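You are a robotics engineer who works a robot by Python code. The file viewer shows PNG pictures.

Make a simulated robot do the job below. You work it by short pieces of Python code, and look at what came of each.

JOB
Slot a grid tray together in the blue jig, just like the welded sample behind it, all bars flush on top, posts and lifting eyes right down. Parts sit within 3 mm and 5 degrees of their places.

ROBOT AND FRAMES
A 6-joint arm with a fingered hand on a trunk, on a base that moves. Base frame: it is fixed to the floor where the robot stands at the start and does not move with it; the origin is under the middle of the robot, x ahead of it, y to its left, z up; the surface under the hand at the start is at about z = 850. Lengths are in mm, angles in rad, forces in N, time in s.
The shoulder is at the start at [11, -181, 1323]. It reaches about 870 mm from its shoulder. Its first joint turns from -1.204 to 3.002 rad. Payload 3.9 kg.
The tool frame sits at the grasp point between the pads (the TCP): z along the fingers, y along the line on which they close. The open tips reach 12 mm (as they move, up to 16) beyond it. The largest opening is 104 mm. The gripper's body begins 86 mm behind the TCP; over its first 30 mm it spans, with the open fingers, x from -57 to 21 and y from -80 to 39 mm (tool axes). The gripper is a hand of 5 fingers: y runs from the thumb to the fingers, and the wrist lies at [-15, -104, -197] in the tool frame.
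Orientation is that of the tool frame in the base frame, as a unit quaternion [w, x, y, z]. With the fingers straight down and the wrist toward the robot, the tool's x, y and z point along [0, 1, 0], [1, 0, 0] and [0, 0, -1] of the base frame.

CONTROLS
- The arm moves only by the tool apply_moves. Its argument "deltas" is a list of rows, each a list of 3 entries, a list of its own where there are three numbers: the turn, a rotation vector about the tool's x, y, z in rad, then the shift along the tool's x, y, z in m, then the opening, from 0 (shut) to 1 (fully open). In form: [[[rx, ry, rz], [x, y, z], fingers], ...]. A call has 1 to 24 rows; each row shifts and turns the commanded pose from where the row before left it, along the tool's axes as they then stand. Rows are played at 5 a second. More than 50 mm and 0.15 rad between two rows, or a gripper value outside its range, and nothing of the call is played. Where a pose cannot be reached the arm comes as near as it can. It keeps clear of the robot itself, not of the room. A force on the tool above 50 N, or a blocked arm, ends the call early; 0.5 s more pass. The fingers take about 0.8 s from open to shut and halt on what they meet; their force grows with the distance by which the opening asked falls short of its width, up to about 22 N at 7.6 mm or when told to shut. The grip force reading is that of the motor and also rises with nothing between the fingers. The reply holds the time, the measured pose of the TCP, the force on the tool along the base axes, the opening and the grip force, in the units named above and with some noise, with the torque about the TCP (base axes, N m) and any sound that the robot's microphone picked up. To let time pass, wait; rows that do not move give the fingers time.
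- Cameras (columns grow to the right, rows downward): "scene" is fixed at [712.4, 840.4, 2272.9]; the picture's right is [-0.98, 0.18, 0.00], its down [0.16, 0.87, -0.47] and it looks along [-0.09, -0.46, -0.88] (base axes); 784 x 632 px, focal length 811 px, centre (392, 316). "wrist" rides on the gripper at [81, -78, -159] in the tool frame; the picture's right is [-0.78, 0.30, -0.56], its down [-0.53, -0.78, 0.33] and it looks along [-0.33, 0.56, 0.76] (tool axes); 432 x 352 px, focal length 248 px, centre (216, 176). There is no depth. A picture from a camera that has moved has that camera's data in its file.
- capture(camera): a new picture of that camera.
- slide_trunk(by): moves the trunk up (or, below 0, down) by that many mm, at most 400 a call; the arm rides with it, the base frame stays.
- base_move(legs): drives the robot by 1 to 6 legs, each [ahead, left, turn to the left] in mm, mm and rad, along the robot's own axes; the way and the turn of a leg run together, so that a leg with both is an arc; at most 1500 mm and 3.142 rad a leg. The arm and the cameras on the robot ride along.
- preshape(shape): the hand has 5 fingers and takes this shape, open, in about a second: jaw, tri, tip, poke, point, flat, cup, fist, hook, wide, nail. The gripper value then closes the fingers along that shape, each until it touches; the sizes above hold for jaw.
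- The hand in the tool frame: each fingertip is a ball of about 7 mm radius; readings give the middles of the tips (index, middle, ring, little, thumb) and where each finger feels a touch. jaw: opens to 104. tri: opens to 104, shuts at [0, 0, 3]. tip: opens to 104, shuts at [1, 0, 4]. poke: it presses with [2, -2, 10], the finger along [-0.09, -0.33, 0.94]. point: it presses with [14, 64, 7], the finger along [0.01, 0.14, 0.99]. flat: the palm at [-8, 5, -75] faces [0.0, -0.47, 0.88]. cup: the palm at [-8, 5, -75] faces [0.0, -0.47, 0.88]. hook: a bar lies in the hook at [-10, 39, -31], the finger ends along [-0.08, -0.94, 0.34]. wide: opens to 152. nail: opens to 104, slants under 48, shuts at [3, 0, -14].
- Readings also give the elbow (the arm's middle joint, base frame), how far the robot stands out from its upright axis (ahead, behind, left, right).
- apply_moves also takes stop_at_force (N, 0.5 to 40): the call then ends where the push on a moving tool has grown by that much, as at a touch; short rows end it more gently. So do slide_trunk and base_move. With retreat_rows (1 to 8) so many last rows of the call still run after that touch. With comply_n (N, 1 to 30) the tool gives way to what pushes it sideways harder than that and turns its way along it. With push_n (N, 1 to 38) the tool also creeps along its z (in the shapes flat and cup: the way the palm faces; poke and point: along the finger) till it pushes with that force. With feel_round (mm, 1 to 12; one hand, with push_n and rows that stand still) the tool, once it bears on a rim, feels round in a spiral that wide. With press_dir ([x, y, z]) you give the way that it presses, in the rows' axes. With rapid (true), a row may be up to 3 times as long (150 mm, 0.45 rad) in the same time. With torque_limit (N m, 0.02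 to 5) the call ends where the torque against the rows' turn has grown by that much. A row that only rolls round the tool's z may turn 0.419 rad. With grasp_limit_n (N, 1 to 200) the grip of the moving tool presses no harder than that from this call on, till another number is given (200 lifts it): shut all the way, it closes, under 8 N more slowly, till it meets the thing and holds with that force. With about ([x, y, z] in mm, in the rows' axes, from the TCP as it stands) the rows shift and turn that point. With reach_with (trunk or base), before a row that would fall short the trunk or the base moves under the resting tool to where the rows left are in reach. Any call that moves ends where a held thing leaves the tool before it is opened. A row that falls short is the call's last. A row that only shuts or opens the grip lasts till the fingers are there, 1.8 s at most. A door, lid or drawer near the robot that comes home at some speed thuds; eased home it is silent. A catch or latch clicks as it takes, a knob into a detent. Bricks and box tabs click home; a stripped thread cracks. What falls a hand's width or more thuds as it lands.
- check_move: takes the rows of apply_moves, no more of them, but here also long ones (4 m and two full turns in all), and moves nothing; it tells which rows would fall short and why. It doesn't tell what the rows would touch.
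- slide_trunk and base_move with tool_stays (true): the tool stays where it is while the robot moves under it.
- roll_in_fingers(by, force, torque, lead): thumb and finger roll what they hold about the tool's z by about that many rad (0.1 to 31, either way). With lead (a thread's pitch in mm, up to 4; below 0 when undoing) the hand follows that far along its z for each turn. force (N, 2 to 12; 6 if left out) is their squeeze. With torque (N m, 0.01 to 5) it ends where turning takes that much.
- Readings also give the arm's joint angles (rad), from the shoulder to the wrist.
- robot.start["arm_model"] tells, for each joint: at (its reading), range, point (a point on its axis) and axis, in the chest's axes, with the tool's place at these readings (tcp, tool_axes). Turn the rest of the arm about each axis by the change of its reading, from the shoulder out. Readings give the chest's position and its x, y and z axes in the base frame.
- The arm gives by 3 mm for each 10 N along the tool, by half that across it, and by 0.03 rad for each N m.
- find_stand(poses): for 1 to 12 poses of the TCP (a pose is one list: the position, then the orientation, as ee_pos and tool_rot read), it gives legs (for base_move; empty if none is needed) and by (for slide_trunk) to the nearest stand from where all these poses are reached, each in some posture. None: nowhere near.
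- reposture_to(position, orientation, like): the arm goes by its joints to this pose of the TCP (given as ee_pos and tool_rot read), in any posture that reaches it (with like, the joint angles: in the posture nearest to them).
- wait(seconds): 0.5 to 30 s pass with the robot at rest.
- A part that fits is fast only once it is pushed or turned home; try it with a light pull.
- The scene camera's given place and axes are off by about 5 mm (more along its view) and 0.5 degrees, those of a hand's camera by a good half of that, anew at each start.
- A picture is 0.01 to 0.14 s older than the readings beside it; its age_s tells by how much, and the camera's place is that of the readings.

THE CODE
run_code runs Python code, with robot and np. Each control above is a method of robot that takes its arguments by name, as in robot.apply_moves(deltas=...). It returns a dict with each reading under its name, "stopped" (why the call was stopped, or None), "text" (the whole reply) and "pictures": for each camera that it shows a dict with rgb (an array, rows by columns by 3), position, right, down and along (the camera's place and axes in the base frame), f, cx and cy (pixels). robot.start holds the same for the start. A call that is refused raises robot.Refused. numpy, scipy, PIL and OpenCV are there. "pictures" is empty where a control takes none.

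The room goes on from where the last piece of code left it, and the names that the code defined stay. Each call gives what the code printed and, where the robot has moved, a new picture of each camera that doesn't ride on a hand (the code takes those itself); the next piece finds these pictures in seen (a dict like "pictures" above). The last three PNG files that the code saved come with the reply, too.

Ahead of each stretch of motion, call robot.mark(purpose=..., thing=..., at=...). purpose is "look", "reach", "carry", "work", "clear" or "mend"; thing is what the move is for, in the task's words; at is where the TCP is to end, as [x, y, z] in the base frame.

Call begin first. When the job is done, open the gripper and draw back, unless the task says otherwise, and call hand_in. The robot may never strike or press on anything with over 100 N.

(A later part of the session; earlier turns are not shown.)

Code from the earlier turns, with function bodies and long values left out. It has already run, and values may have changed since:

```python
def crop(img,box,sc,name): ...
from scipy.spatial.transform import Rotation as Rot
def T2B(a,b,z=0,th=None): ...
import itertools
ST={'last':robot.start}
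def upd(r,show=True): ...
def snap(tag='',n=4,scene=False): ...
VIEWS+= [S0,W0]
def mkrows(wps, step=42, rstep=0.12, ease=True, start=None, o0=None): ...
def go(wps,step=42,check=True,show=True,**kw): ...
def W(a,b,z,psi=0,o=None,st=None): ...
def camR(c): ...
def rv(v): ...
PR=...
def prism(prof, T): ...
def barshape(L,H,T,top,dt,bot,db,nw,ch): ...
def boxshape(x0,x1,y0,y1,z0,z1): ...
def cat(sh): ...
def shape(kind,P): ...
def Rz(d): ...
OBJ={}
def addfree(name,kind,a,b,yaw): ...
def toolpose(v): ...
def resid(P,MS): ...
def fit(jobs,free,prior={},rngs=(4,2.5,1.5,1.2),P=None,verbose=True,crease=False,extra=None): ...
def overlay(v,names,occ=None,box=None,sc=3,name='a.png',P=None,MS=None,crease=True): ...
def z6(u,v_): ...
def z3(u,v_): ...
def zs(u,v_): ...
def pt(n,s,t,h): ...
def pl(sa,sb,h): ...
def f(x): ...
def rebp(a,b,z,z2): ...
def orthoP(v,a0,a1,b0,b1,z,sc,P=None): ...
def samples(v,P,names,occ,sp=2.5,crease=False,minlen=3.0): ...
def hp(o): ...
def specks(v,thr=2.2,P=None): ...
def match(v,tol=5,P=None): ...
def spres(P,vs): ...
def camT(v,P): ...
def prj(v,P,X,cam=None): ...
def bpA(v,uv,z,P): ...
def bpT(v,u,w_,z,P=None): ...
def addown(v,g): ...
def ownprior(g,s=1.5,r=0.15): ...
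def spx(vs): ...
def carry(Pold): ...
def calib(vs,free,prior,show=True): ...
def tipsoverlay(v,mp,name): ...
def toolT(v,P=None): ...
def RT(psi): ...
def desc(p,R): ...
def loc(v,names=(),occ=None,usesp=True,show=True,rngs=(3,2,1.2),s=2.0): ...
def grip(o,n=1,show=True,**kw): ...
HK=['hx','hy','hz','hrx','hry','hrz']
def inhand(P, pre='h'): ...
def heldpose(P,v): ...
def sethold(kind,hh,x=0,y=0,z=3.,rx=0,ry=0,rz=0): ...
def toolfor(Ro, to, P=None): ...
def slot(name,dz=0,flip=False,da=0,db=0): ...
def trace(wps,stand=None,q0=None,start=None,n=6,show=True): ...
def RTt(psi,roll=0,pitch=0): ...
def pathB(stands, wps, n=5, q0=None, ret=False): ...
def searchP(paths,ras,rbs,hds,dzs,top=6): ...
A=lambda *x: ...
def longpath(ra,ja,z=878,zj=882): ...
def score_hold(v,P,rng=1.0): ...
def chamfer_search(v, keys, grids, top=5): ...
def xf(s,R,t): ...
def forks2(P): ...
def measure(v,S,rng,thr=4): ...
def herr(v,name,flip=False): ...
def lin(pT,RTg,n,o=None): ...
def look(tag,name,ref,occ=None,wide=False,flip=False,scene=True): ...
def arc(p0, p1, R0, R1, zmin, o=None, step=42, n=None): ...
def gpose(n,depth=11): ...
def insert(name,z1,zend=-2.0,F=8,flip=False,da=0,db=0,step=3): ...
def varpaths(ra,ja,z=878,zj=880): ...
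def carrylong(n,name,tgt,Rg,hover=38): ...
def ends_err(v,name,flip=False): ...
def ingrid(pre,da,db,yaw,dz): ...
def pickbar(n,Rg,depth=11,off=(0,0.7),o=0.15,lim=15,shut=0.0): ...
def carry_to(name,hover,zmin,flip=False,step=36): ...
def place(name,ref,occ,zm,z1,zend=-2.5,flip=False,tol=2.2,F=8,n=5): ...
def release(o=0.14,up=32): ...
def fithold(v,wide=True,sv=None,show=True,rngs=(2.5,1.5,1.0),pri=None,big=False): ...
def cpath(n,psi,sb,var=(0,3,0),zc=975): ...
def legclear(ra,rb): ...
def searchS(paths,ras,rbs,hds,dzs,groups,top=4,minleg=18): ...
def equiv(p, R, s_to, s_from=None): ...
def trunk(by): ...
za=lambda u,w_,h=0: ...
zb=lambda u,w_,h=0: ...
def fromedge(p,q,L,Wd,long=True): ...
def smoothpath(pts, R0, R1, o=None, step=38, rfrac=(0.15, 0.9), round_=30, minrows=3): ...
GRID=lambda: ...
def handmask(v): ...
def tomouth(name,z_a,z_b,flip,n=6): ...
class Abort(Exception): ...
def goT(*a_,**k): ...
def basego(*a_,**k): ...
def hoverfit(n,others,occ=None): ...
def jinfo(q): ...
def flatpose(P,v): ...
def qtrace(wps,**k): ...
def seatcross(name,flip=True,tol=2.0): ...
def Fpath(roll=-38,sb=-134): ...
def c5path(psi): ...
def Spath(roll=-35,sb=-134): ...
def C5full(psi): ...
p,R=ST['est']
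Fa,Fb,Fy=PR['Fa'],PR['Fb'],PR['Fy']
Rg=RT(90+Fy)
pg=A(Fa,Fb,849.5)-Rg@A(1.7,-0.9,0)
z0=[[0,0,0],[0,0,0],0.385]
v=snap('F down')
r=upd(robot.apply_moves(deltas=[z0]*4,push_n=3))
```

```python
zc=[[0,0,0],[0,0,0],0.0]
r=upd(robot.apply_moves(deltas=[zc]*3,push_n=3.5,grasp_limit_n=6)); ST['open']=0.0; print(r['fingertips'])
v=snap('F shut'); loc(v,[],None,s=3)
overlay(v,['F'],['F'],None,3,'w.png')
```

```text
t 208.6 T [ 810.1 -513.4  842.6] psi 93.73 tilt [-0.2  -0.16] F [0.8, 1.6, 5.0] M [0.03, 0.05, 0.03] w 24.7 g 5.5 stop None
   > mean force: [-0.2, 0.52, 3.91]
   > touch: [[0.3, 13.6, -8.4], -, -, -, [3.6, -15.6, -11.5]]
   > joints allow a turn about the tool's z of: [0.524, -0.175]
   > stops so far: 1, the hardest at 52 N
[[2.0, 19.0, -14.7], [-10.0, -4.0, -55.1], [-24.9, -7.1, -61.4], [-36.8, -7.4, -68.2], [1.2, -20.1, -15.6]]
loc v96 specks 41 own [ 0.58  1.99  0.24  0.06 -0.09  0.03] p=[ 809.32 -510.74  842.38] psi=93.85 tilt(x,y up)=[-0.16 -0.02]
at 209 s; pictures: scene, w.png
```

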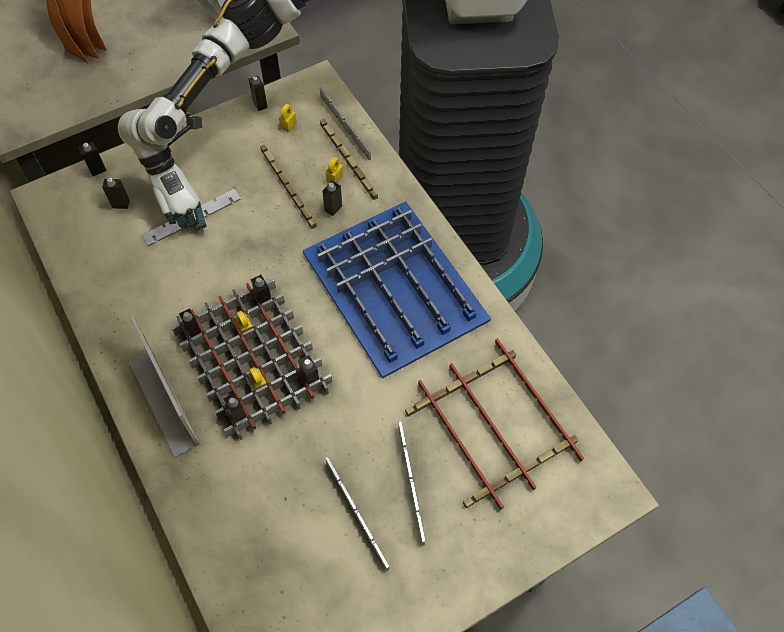

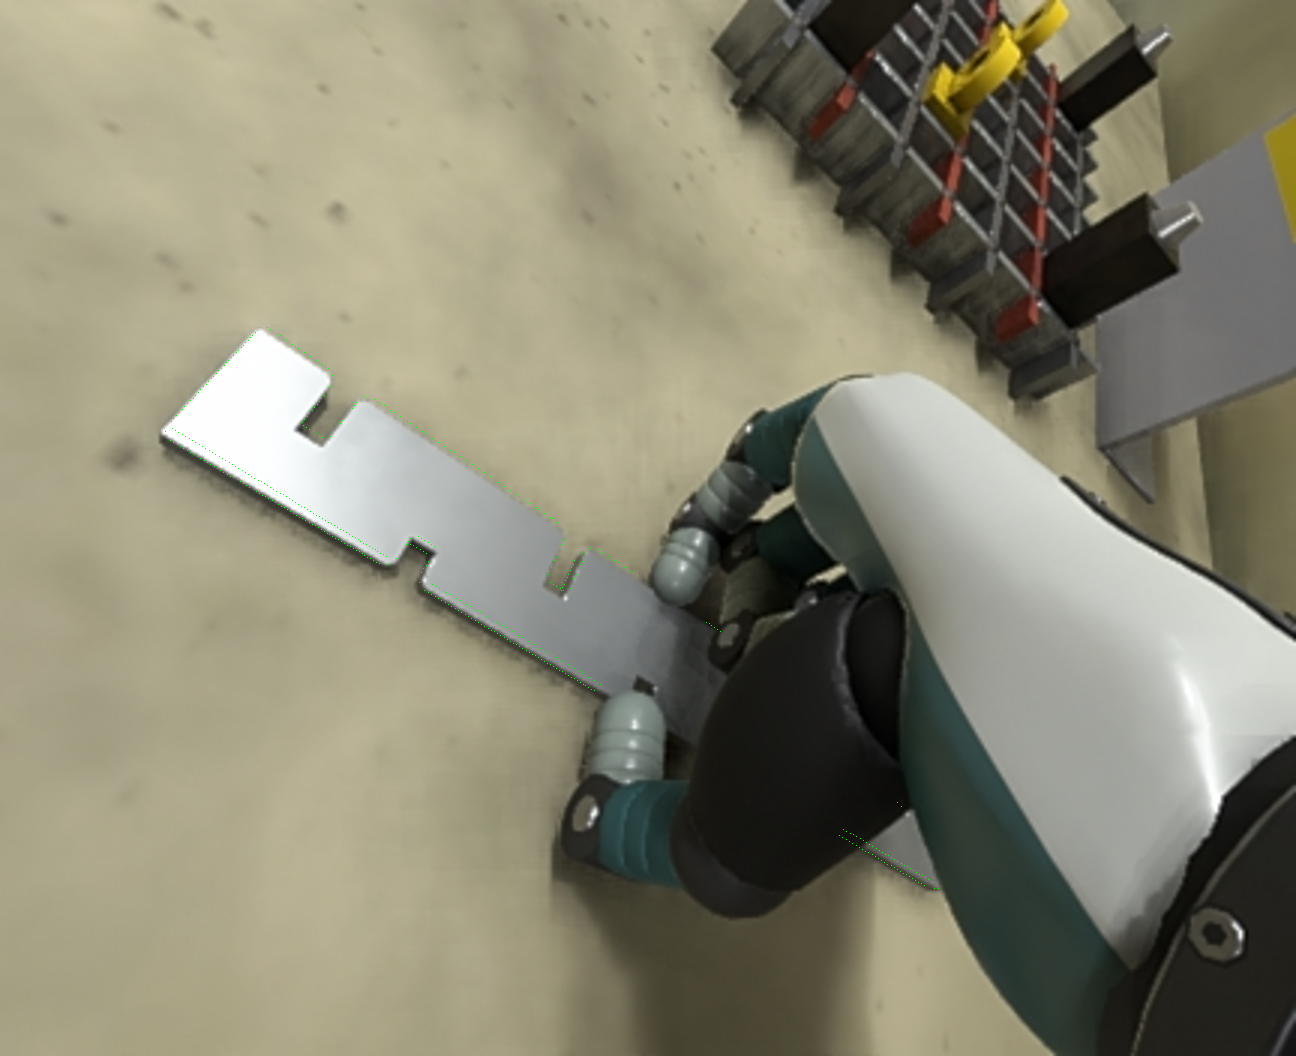

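```python
robot.mark(purpose='mend',thing='fallen cross bar',at=T2B(520,-134,885).tolist())
r=upd(robot.apply_moves(deltas=[[[0,0,0],[0,0,-d/1000],0.0] for d in (1.5,2.5,4,5,4,0,0)],grasp_limit_n=8)); print(r['fingertips'])
v=snap('F up'); loc(v,[],None,s=3)
overlay(v,['F'],['F'],None,3,'w.png')
```

```text
t 210.3 T [ 809.5 -513.7  856.9] psi 93.84 tilt [-0.15 -0.38] F [0.0, 0.1, 0.2] M [0.0, 0.02, -0.02] w 8.9 g 0.1 stop stopped in row 6: the held thing left the tool; the commanded pose is now the measured one
   > joints allow a turn about the tool's z of: [0.524, -0.175]
   > stops so far: 1, the hardest at 52 N
   > stopped in row 6: the held thing left the tool; the commanded pose is now the measured one
[[4.4, 8.9, -13.8], [-8.5, -4.4, -46.9], [-25.0, -6.6, -55.0], [-36.1, -8.1, -62.1], [3.1, -13.1, -15.0]]
loc v97 specks 46 own [ 1.32  1.94  0.42  0.06 -0.03  0.08] p=[ 809.15 -509.93  854.97] psi=93.81 tilt(x,y up)=[-0.11 -0.11]
at 210 s; pictures: scene, w.png
```

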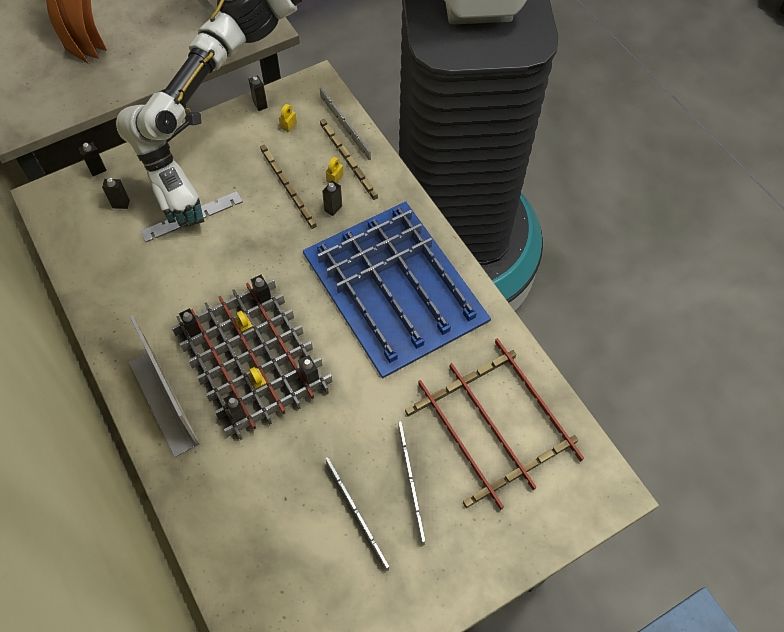

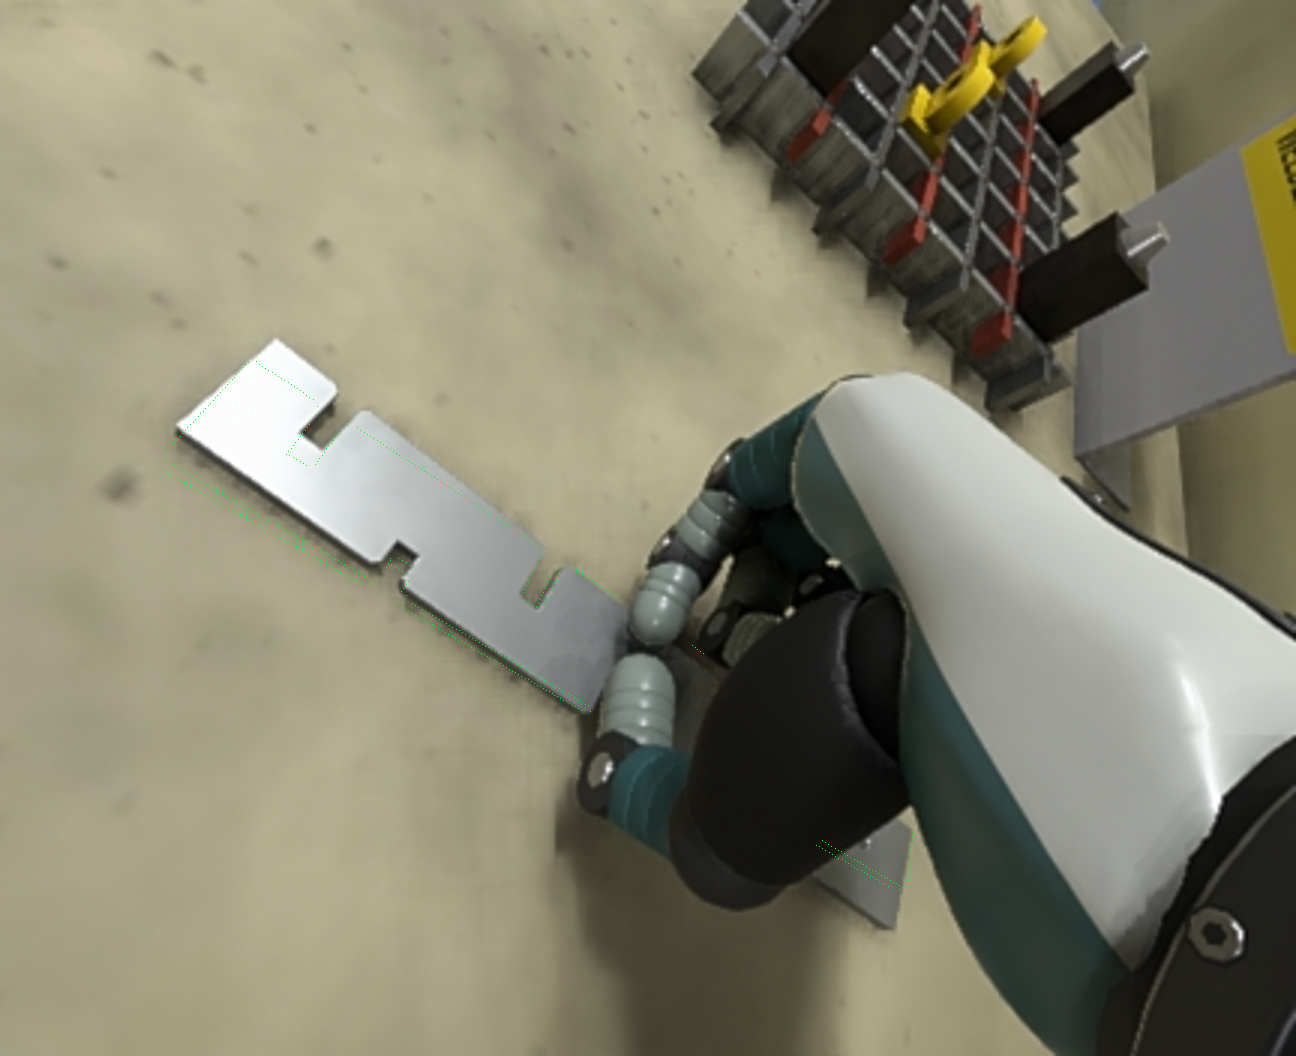

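```python
PR['Fy']-=4.5
fit([(v,['F'],['F'])],['Fa','Fb','Fy'],{'Fa':4,'Fb':4,'Fy':4},rngs=(5,3,1.5,1),crease=True)
overlay(v,['F'],['F'],None,3,'w.png')
Fa,Fb,Fy=PR['Fa'],PR['Fb'],PR['Fy']; Rg=RTt(90+Fy,1.4); print(desc(A(0,0,0),Rg))
mid=A(Fa,Fb,0)+RT(90+Fy)@A(8.5,0,0)
pg=mid+A(0,0,845.5+14.2)-Rg@A(1.5,-0.9,-14.2); print(pg)
```

```text
n 261 mad 0.194 Fa=806.87±0.09 Fb=-515.11±0.08 Fy=-1.78±0.06
p=[0. 0. 0.] psi=88.22 tilt(x,y up)=[0.  1.4]
[ 799.90903771 -513.64818054  845.52622781]
at 210 s; pictures: w.png
```

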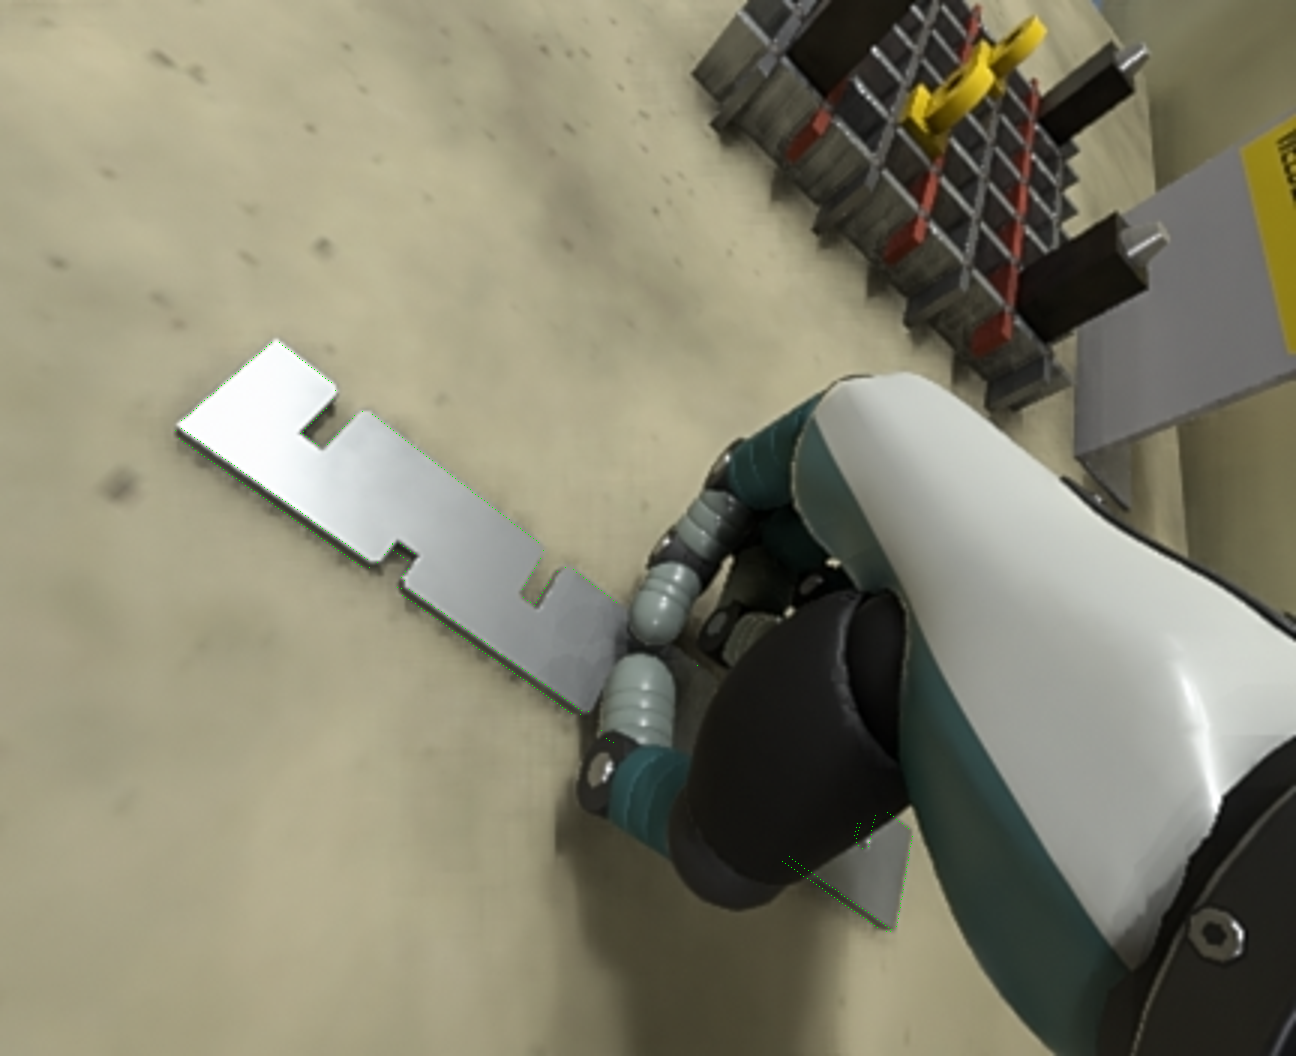

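```python
p,R=ST['est']; robot.mark(purpose='mend',thing='fallen cross bar',at=T2B(*pg).tolist())
ST['open']=0.1
r=goT([(A(*(0.5*(p+pg))[:2],855.5),R@rv(0.5*Rot.from_matrix(R.T@Rg).as_rotvec()),0.385,20),(A(pg[0],pg[1],855),Rg,0.385,20),(A(pg[0],pg[1],853),Rg,0.385,20),(pg+A(0,0,2),Rg,0.385,4),(pg,Rg,0.385,4)],stop_at_force=5)
r=upd(robot.apply_moves(deltas=[z0]*6,push_n=4)); print(r['fingertips'])
v=snap('F down'); loc(v,[],None,s=3)
overlay(v,['F'],['F'],None,3,'w.png')
```

```text
t 212.0 T [ 800.5 -516.7  846.4] psi 88.49 tilt [0.25 1.32] F [0.0, 0.0, -0.9] M [0.05, 0.01, -0.04] w 40.4 g 0.2 stop None
   > joints allow a turn about the tool's z of: [0.524, -0.349]
   > stops so far: 1, the hardest at 52 N
t 213.3 T [ 801.2 -517.1  843. ] psi 88.6 tilt [0.04 1.17] F [-1.1, 0.5, 3.8] M [-0.02, -0.01, -0.01] w 40.7 g 0.1 stop None
   > mean force: [0.24, 0.12, 2.17]
   > touch: [[5.2, 24.0, -6.0], -, -, -, [-0.8, -29.2, -8.9]]
   > joints allow a turn about the tool's z of: [0.524, -0.349]
   > stops so far: 1, the hardest at 52 N
[[0.6, 27.0, -14.3], [-8.5, -4.4, -46.9], [-25.0, -6.6, -55.0], [-36.1, -8.1, -62.1], [0.7, -28.1, -14.7]]
loc v98 specks 42 own [-0.14  3.16  0.04  0.11 -0.05  0.11] p=[ 799.68 -513.76  842.25] psi=88.46 tilt(x,y up)=[0.02 1.34]
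at 213 s; pictures: scene, w.png
```

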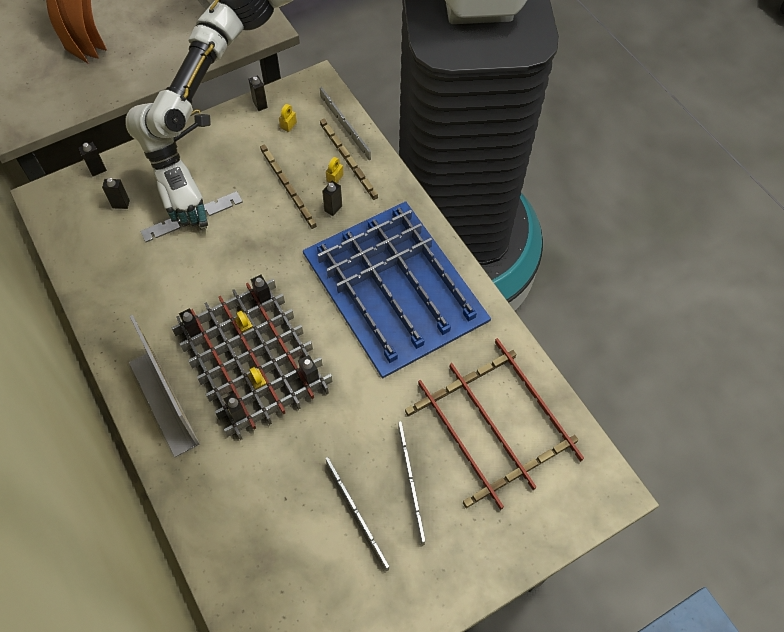

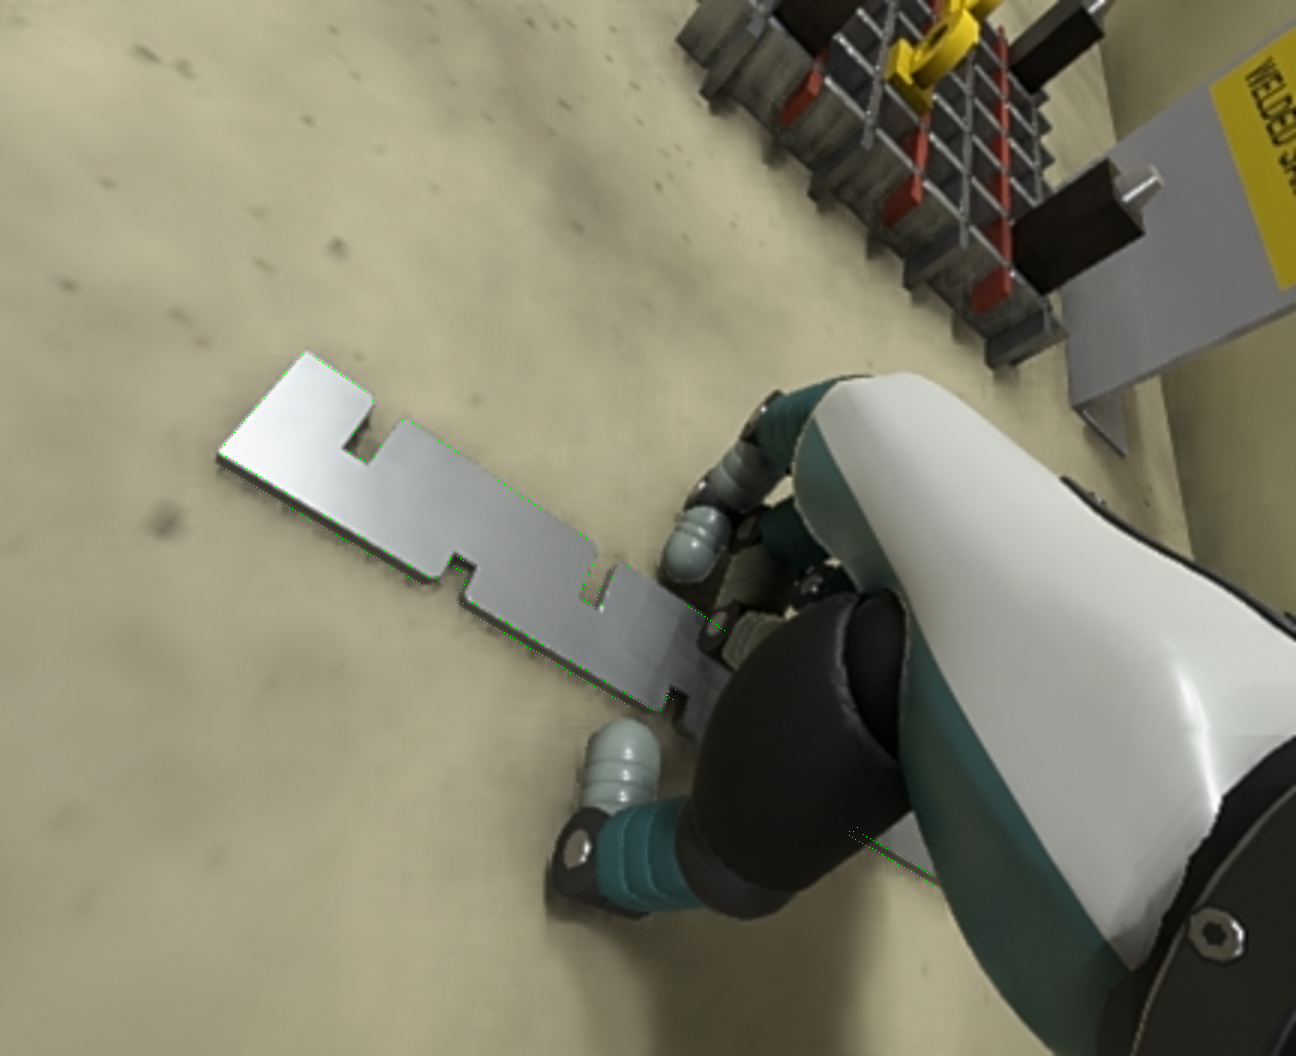

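```python
r=upd(robot.apply_moves(deltas=[z0]*2+[zc]*3,push_n=7,grasp_limit_n=10)); ST['open']=0.0; print(r['fingertips'])
v=snap('F shut'); loc(v,[],None,s=3)
overlay(v,['F'],['F'],None,3,'w.png')
```

```text
t 214.8 T [ 800.2 -517.   842.2] psi 88.6 tilt [0.04 1.17] F [0.1, -1.5, 6.3] M [-0.03, -0.03, -0.02] w 30.2 g 0.3 stop None
   > mean force: [0.26, -0.21, 6.53]
   > touch: [[5.6, 18.4, -7.6], -, -, -, [-1.0, -21.3, -8.8]]
   > joints allow a turn about the tool's z of: [0.524, -0.349]
   > stops so far: 1, the hardest at 52 N
[[2.2, 21.9, -13.9], [-8.5, -4.4, -46.9], [-25.0, -6.6, -55.0], [-36.1, -8.1, -62.1], [1.5, -20.5, -16.7]]
loc v99 specks 43 own [ 0.29  1.99 -1.38  0.05 -0.05 -0.04] p=[ 800.17 -514.51  841.78] psi=88.50 tilt(x,y up)=[0.06 1.35]
at 215 s; pictures: scene, w.png
```

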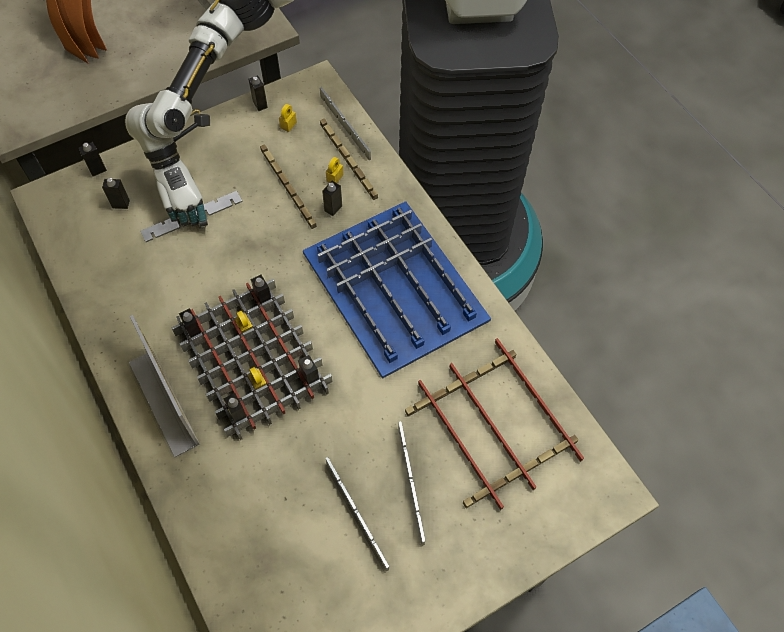

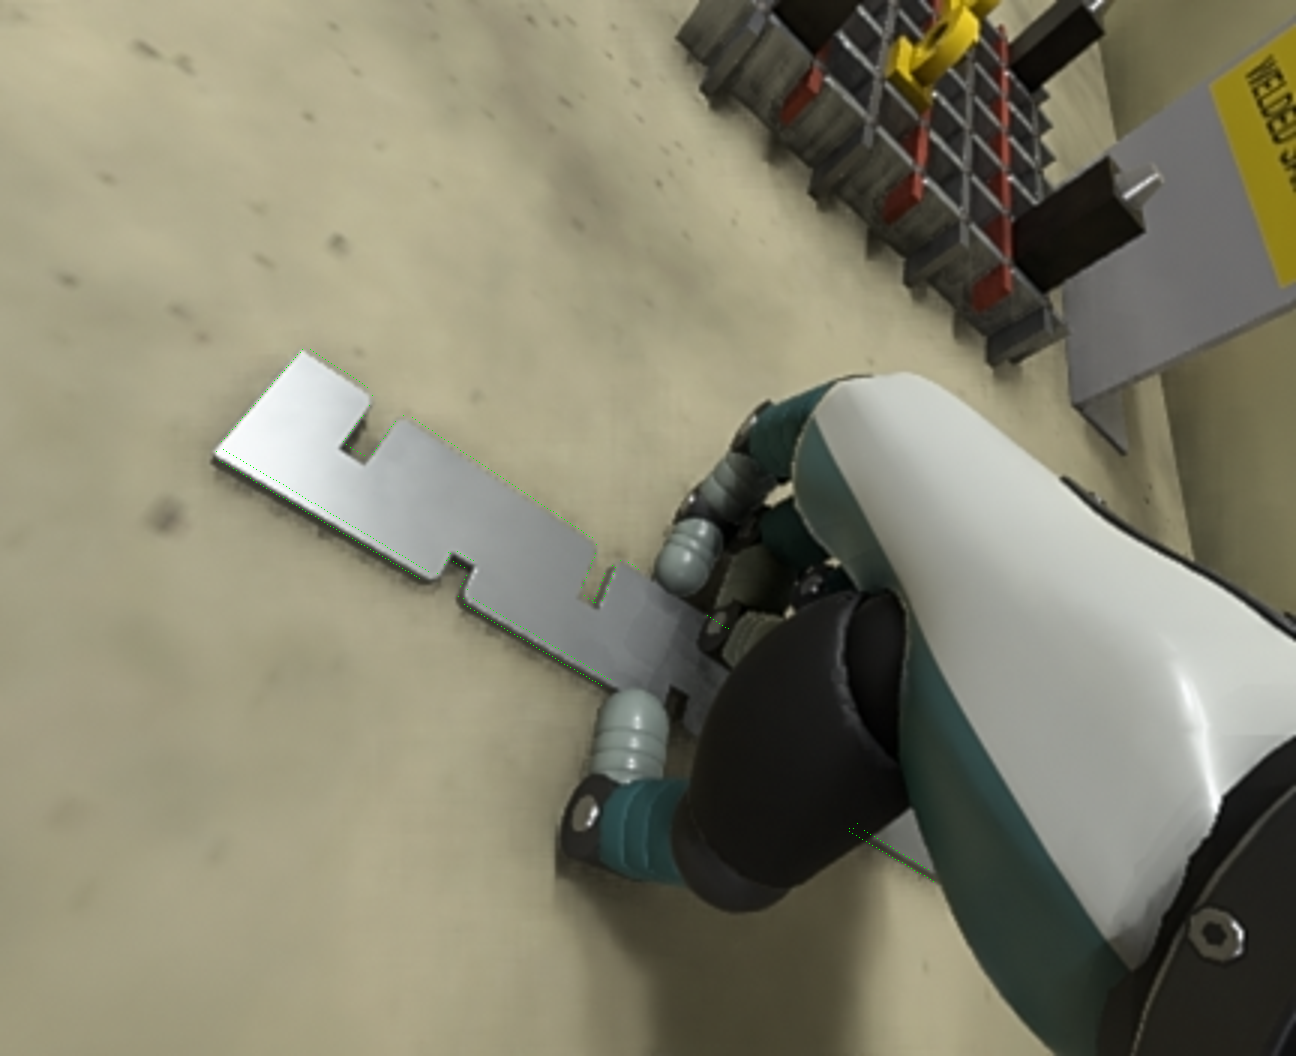

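```python
r=upd(robot.apply_moves(deltas=[zc]*4,push_n=7,grasp_limit_n=10)); print(r['fingertips'])
v=snap('F shut'); loc(v,[],None,s=3)
overlay(v,['F'],['F'],None,3,'w.png')
```

```text
t 216.1 T [ 800.2 -516.7  842.2] psi 88.49 tilt [0.03 1.28] F [0.2, 0.7, 8.2] M [0.01, -0.07, -0.02] w 26.7 g 10.3 stop None
   > mean force: [0.31, 0.03, 6.61]
   > touch: [[1.3, 16.2, -9.1], -, -, -, [-0.5, -16.0, -9.1]]
   > joints allow a turn about the tool's z of: [0.349, -0.349]
   > stops so far: 1, the hardest at 52 N
[[1.6, 20.8, -14.0], [-9.2, -3.2, -57.8], [-25.1, -5.8, -63.0], [-36.6, -6.7, -69.2], [1.2, -19.2, -15.6]]
loc v100 specks 42 own [ 0.26  2.05 -1.38  0.07 -0.04 -0.05] p=[ 800.18 -514.18  841.68] psi=88.52 tilt(x,y up)=[0.05 1.41]
at 216 s; pictures: scene, w.png
```

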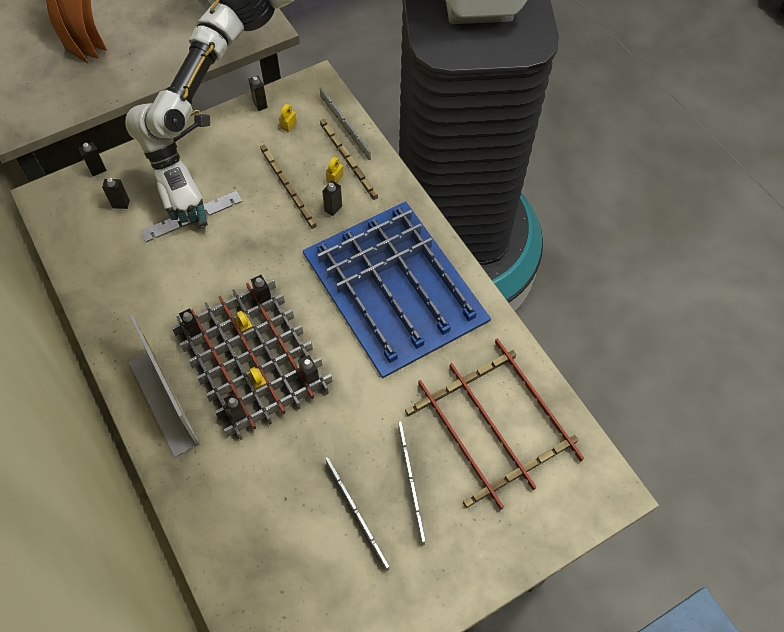

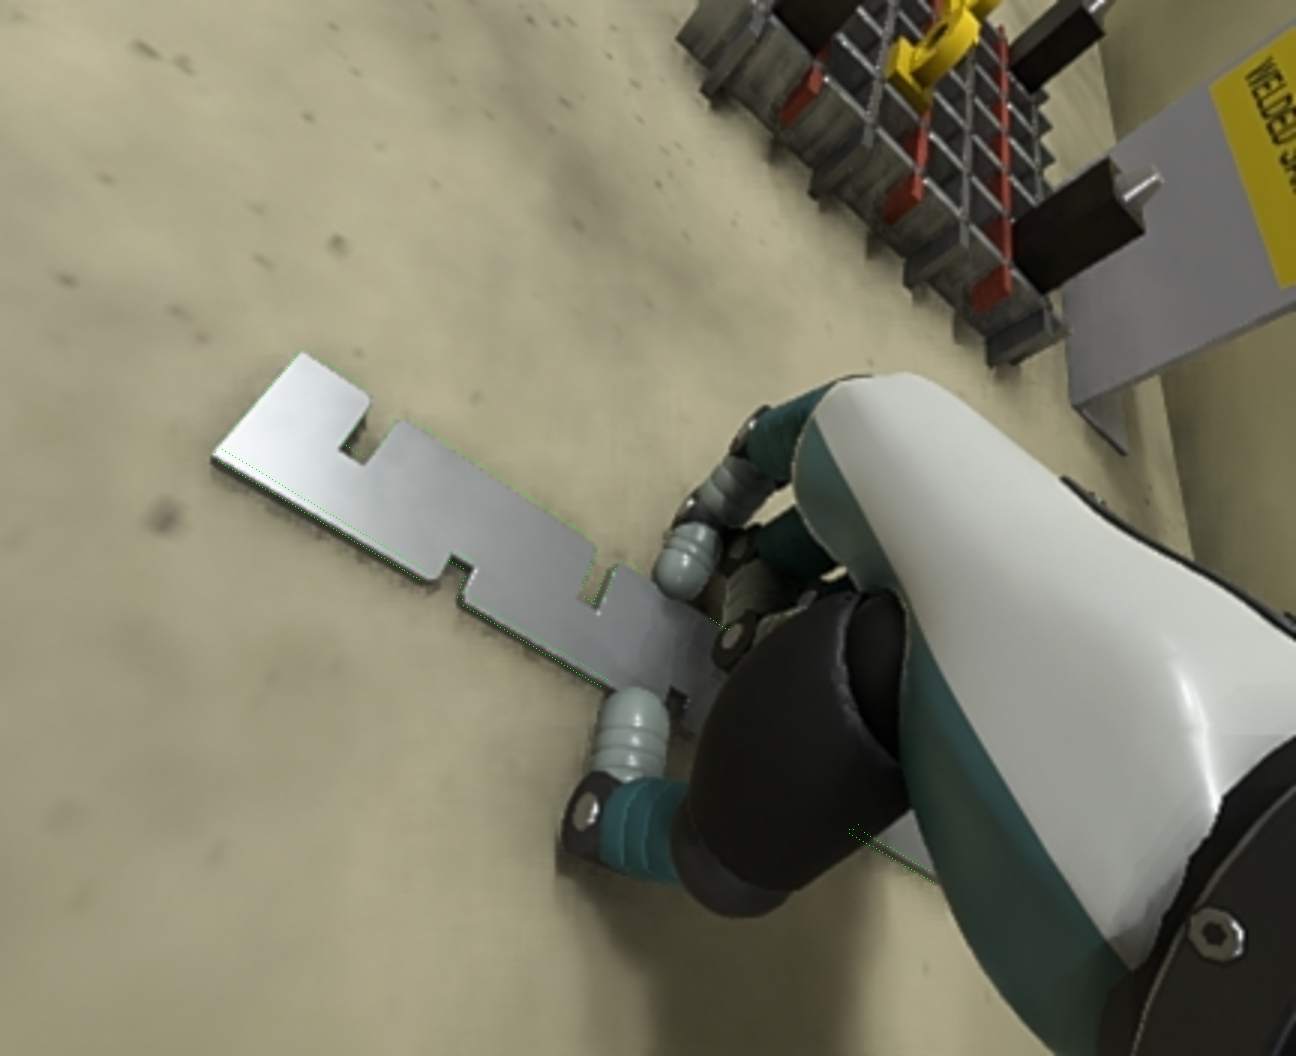

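```python
r=upd(robot.apply_moves(deltas=[[[0,0,0],[0,0,-d/1000],0.0] for d in (1.5,2,2,2.5,2.5,0,0,0)])); print(r['fingertips'])
v=snap('F up'); loc(v,[],None,s=3)
overlay(v,['F'],['F'],None,3,'w.png')
```

```text
t 217.9 T [ 801.7 -517.2  848.1] psi 88.49 tilt [0.16 1.19] F [-0.1, -0.9, -2.4] M [-0.04, 0.0, 0.01] w 24.1 g 10.3 stop None
   > mean force: [-0.27, 0.16, -1.95]
   > touch: [[-2.0, 16.4, -7.0], -, -, -, [-0.7, -14.7, -7.1]]
   > joints allow a turn about the tool's z of: [0.349, -0.349]
   > stops so far: 1, the hardest at 52 N
[[1.6, 19.8, -12.6], [-9.0, -1.9, -58.3], [-25.2, -5.0, -64.4], [-36.9, -5.7, -71.4], [3.8, -20.2, -14.6]]
loc v101 specks 43 own [ 0.48  2.32 -1.6   0.07 -0.02  0.05] p=[ 800.2  -514.94  846.73] psi=88.50 tilt(x,y up)=[0.21 1.33]
at 218 s; pictures: scene, w.png
```

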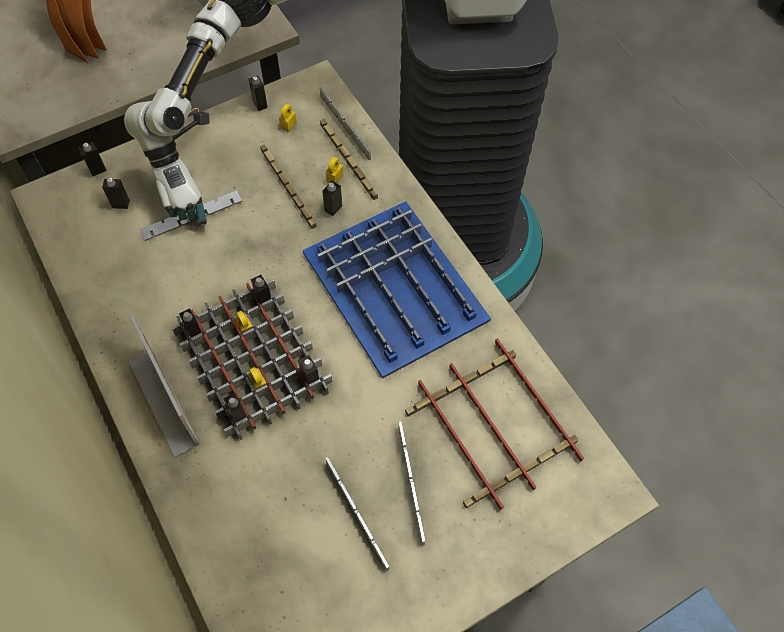

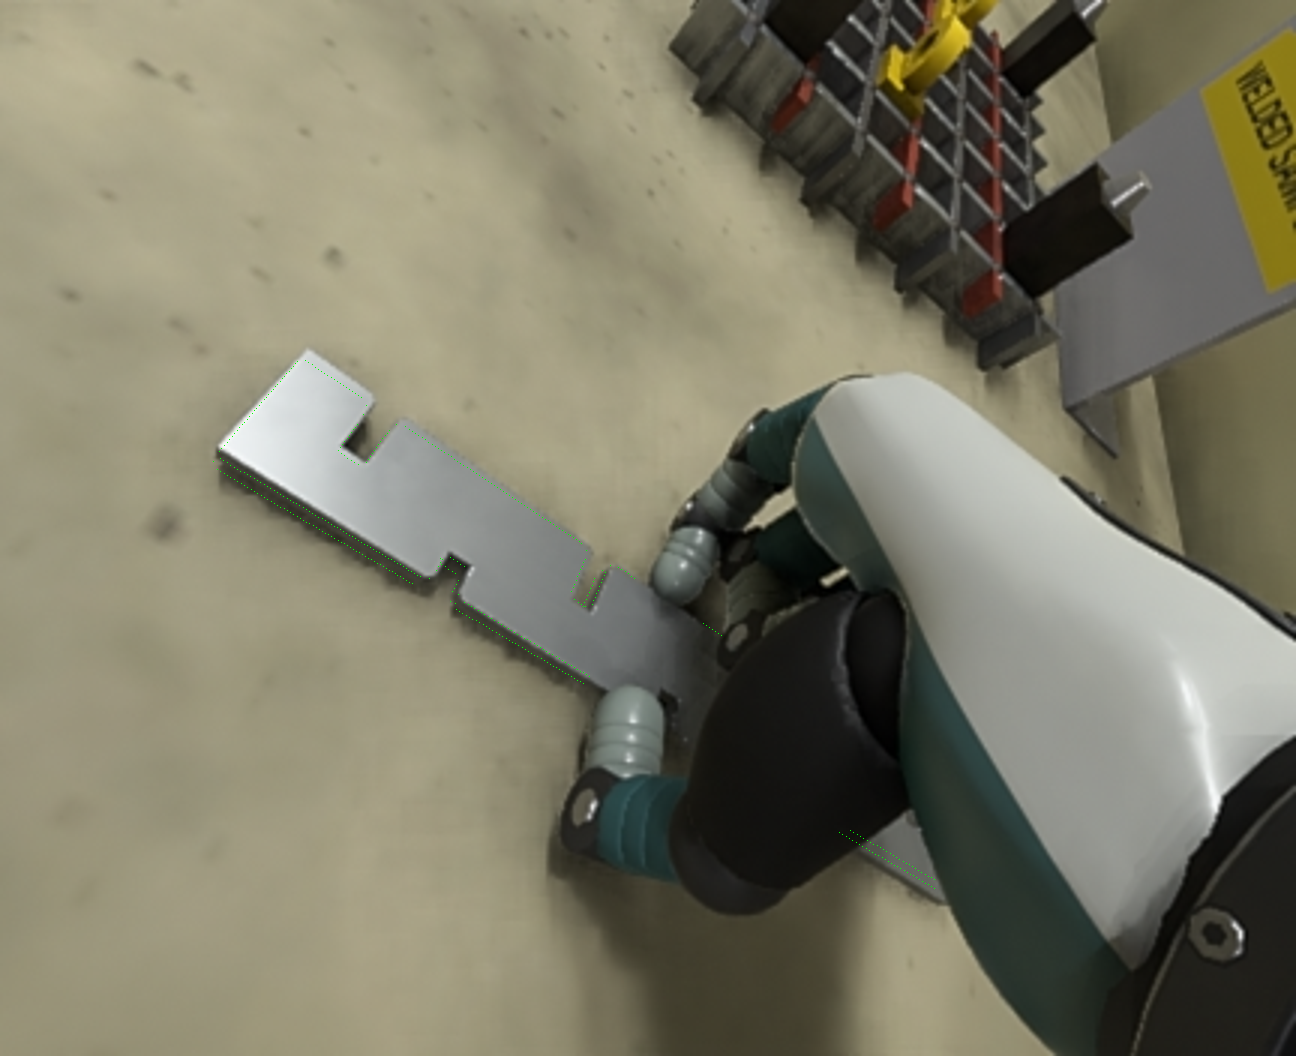

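```python
r=upd(robot.apply_moves(deltas=[[[0,0,0],[0,0,-d/1000],0.0] for d in (1.5,2.5,3,3,2,0,0,0)])); print(r['fingertips'])
v=snap('F up2'); loc(v,[],None,s=3)
sethold('cross',14.5,x=-7,y=0.5,z=-7,rx=-90)
FPRI={'hx':5,'hy':2,'hz':3,'hrx':6,'hry':6,'hrz':6}
def fitflat(v,sv=None):
    best=None; base=dict(PR)
    for dy,dz in itertools.product((-4,0,4),(-4,0,4)):
        P=dict(base); P['hry']+=dy; P['hrz']+=dz
        try: fit([(v,['h'])],HK,FPRI,rngs=(4,2.5,1.5,1),P=P,crease=True,verbose=False)
        except Exception as e: continue
        sc=score_hold(v,P)
        if best is None or sc>best[0]: best=(sc,P)
    for k in HK: PR[k]=float(best[1][k])
    if sv is not None:
        sv['twin']=v; fit([(v,['h']),(sv,['h'])],HK,FPRI,rngs=(1.5,1.0),crease=True,verbose=False)
    Rh,th=heldpose(PR,v)
    print('held',round(best[0],1),{k:round(float(PR[k]),2) for k in HK}); print(' centre',(th+Rh@A(0,0,14.5)).round(2),'long axis',Rh[:,0].round(3),'up axis',Rh[:,2].round(3))
fitflat(v,snap('s',scene=True,n=3))
overlay(v,['h'],['h'],None,3,'w.png')
```

```text
t 219.7 T [ 800.7 -517.2  861. ] psi 88.49 tilt [0.16 1.19] F [0.0, 0.2, -2.7] M [-0.01, 0.01, -0.02] w 24.0 g 9.9 stop None
   > mean force: [0.13, -0.02, -2.56]
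   > touch: [[-1.0, 15.8, -6.8], -, -, -, [-1.3, -13.9, -5.7]]
   > joints allow a turn about the tool's z of: [0.349, -0.349]
   > stops so far: 1, the hardest at 52 N
[[1.6, 19.8, -12.6], [-9.0, -1.9, -58.3], [-25.2, -5.0, -64.4], [-36.9, -5.7, -71.4], [3.8, -20.2, -14.6]]
loc v102 specks 50 own [ 0.45  2.54  0.19 -0.01  0.05  0.06] p=[ 799.07 -514.5   860.  ] psi=88.46 tilt(x,y up)=[0.21 1.32]
held 188.2 {'hx': -6.28, 'hy': -1.48, 'hz': -7.44, 'hrx': -90.39, 'hry': 4.31, 'hrz': 6.54}
 centre [ 805.33 -516.33  867.38] long axis [-0.991  0.048  0.124] up axis [-0.052 -0.998 -0.03 ]
at 220 s; pictures: scene, w.png
```

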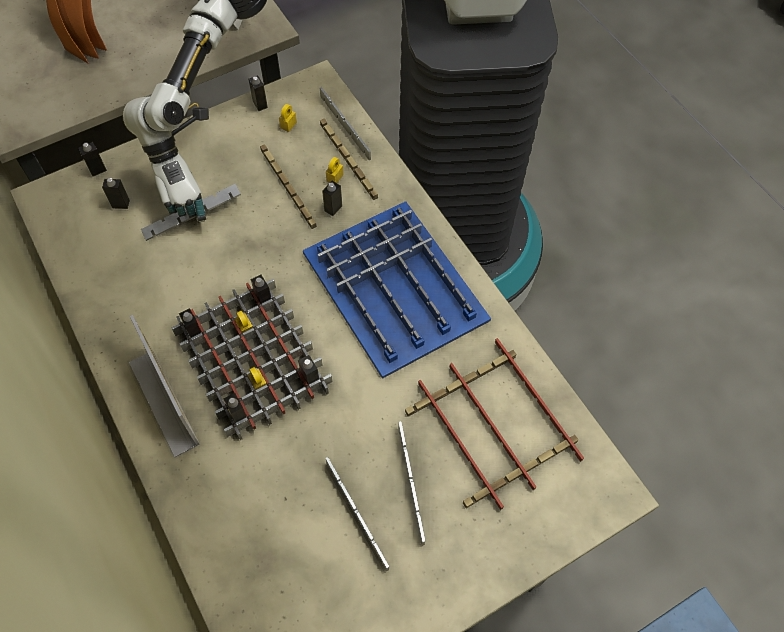

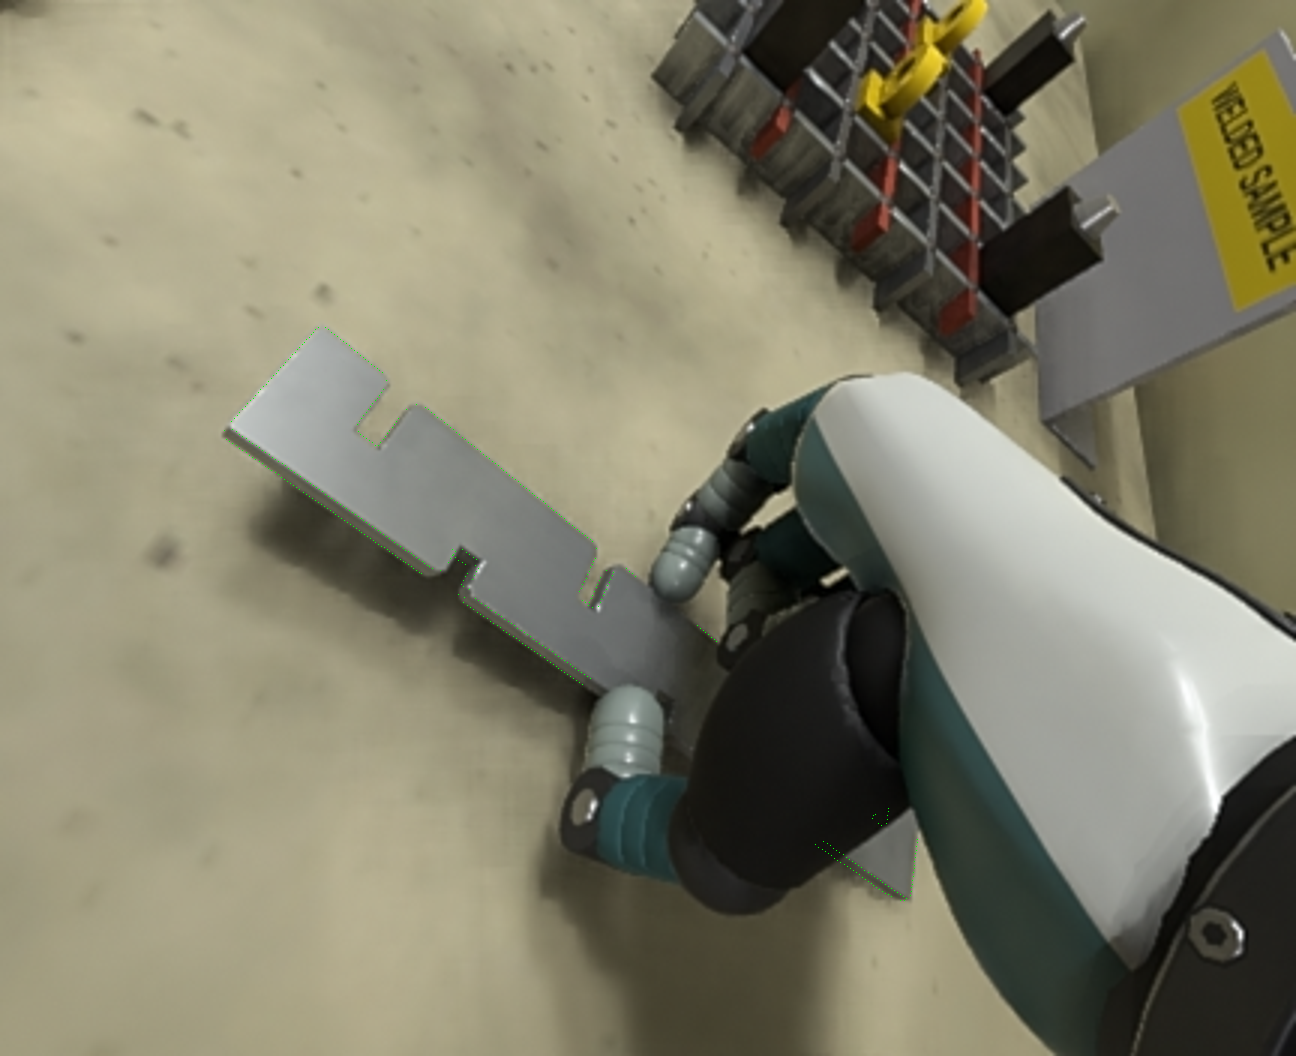

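```python
print(OBJ['s1'][0],OBJ['s1'][1](PR,None),{k:round(float(v_),2) for k,v_ in PR.items() if k.startswith('s')})
vA,vB=VIEWS[93],VIEWS[71]
crop(vA['rgb'],(0,0,110,80),10,'a.png'); crop(vB['rgb'],(0,20,110,130),10,'b.png'); crop(VIEWS[103]['rgb'],(240,130,350,240),10,'c.png')
```

```text
strip (array([[1., 0., 0.],
       [0., 1., 0.],
       [0., 0., 1.]]), array([528.14424148, 306.95403183, 851.28564213])) {'sx': 1.45, 'sy': 1.05, 'sz': -6.36, 'srx': -0.08, 'sry': 0.42, 'srz': -0.35, 's1a': 528.14, 's1b': 306.95, 's1y': 0.0, 's2a': 535.67, 's2b': 95.39, 's2y': 0.0, 'sk': 0.0, 'sf': 0.0}
at 220 s; pictures: a.png, b.png, c.png
```

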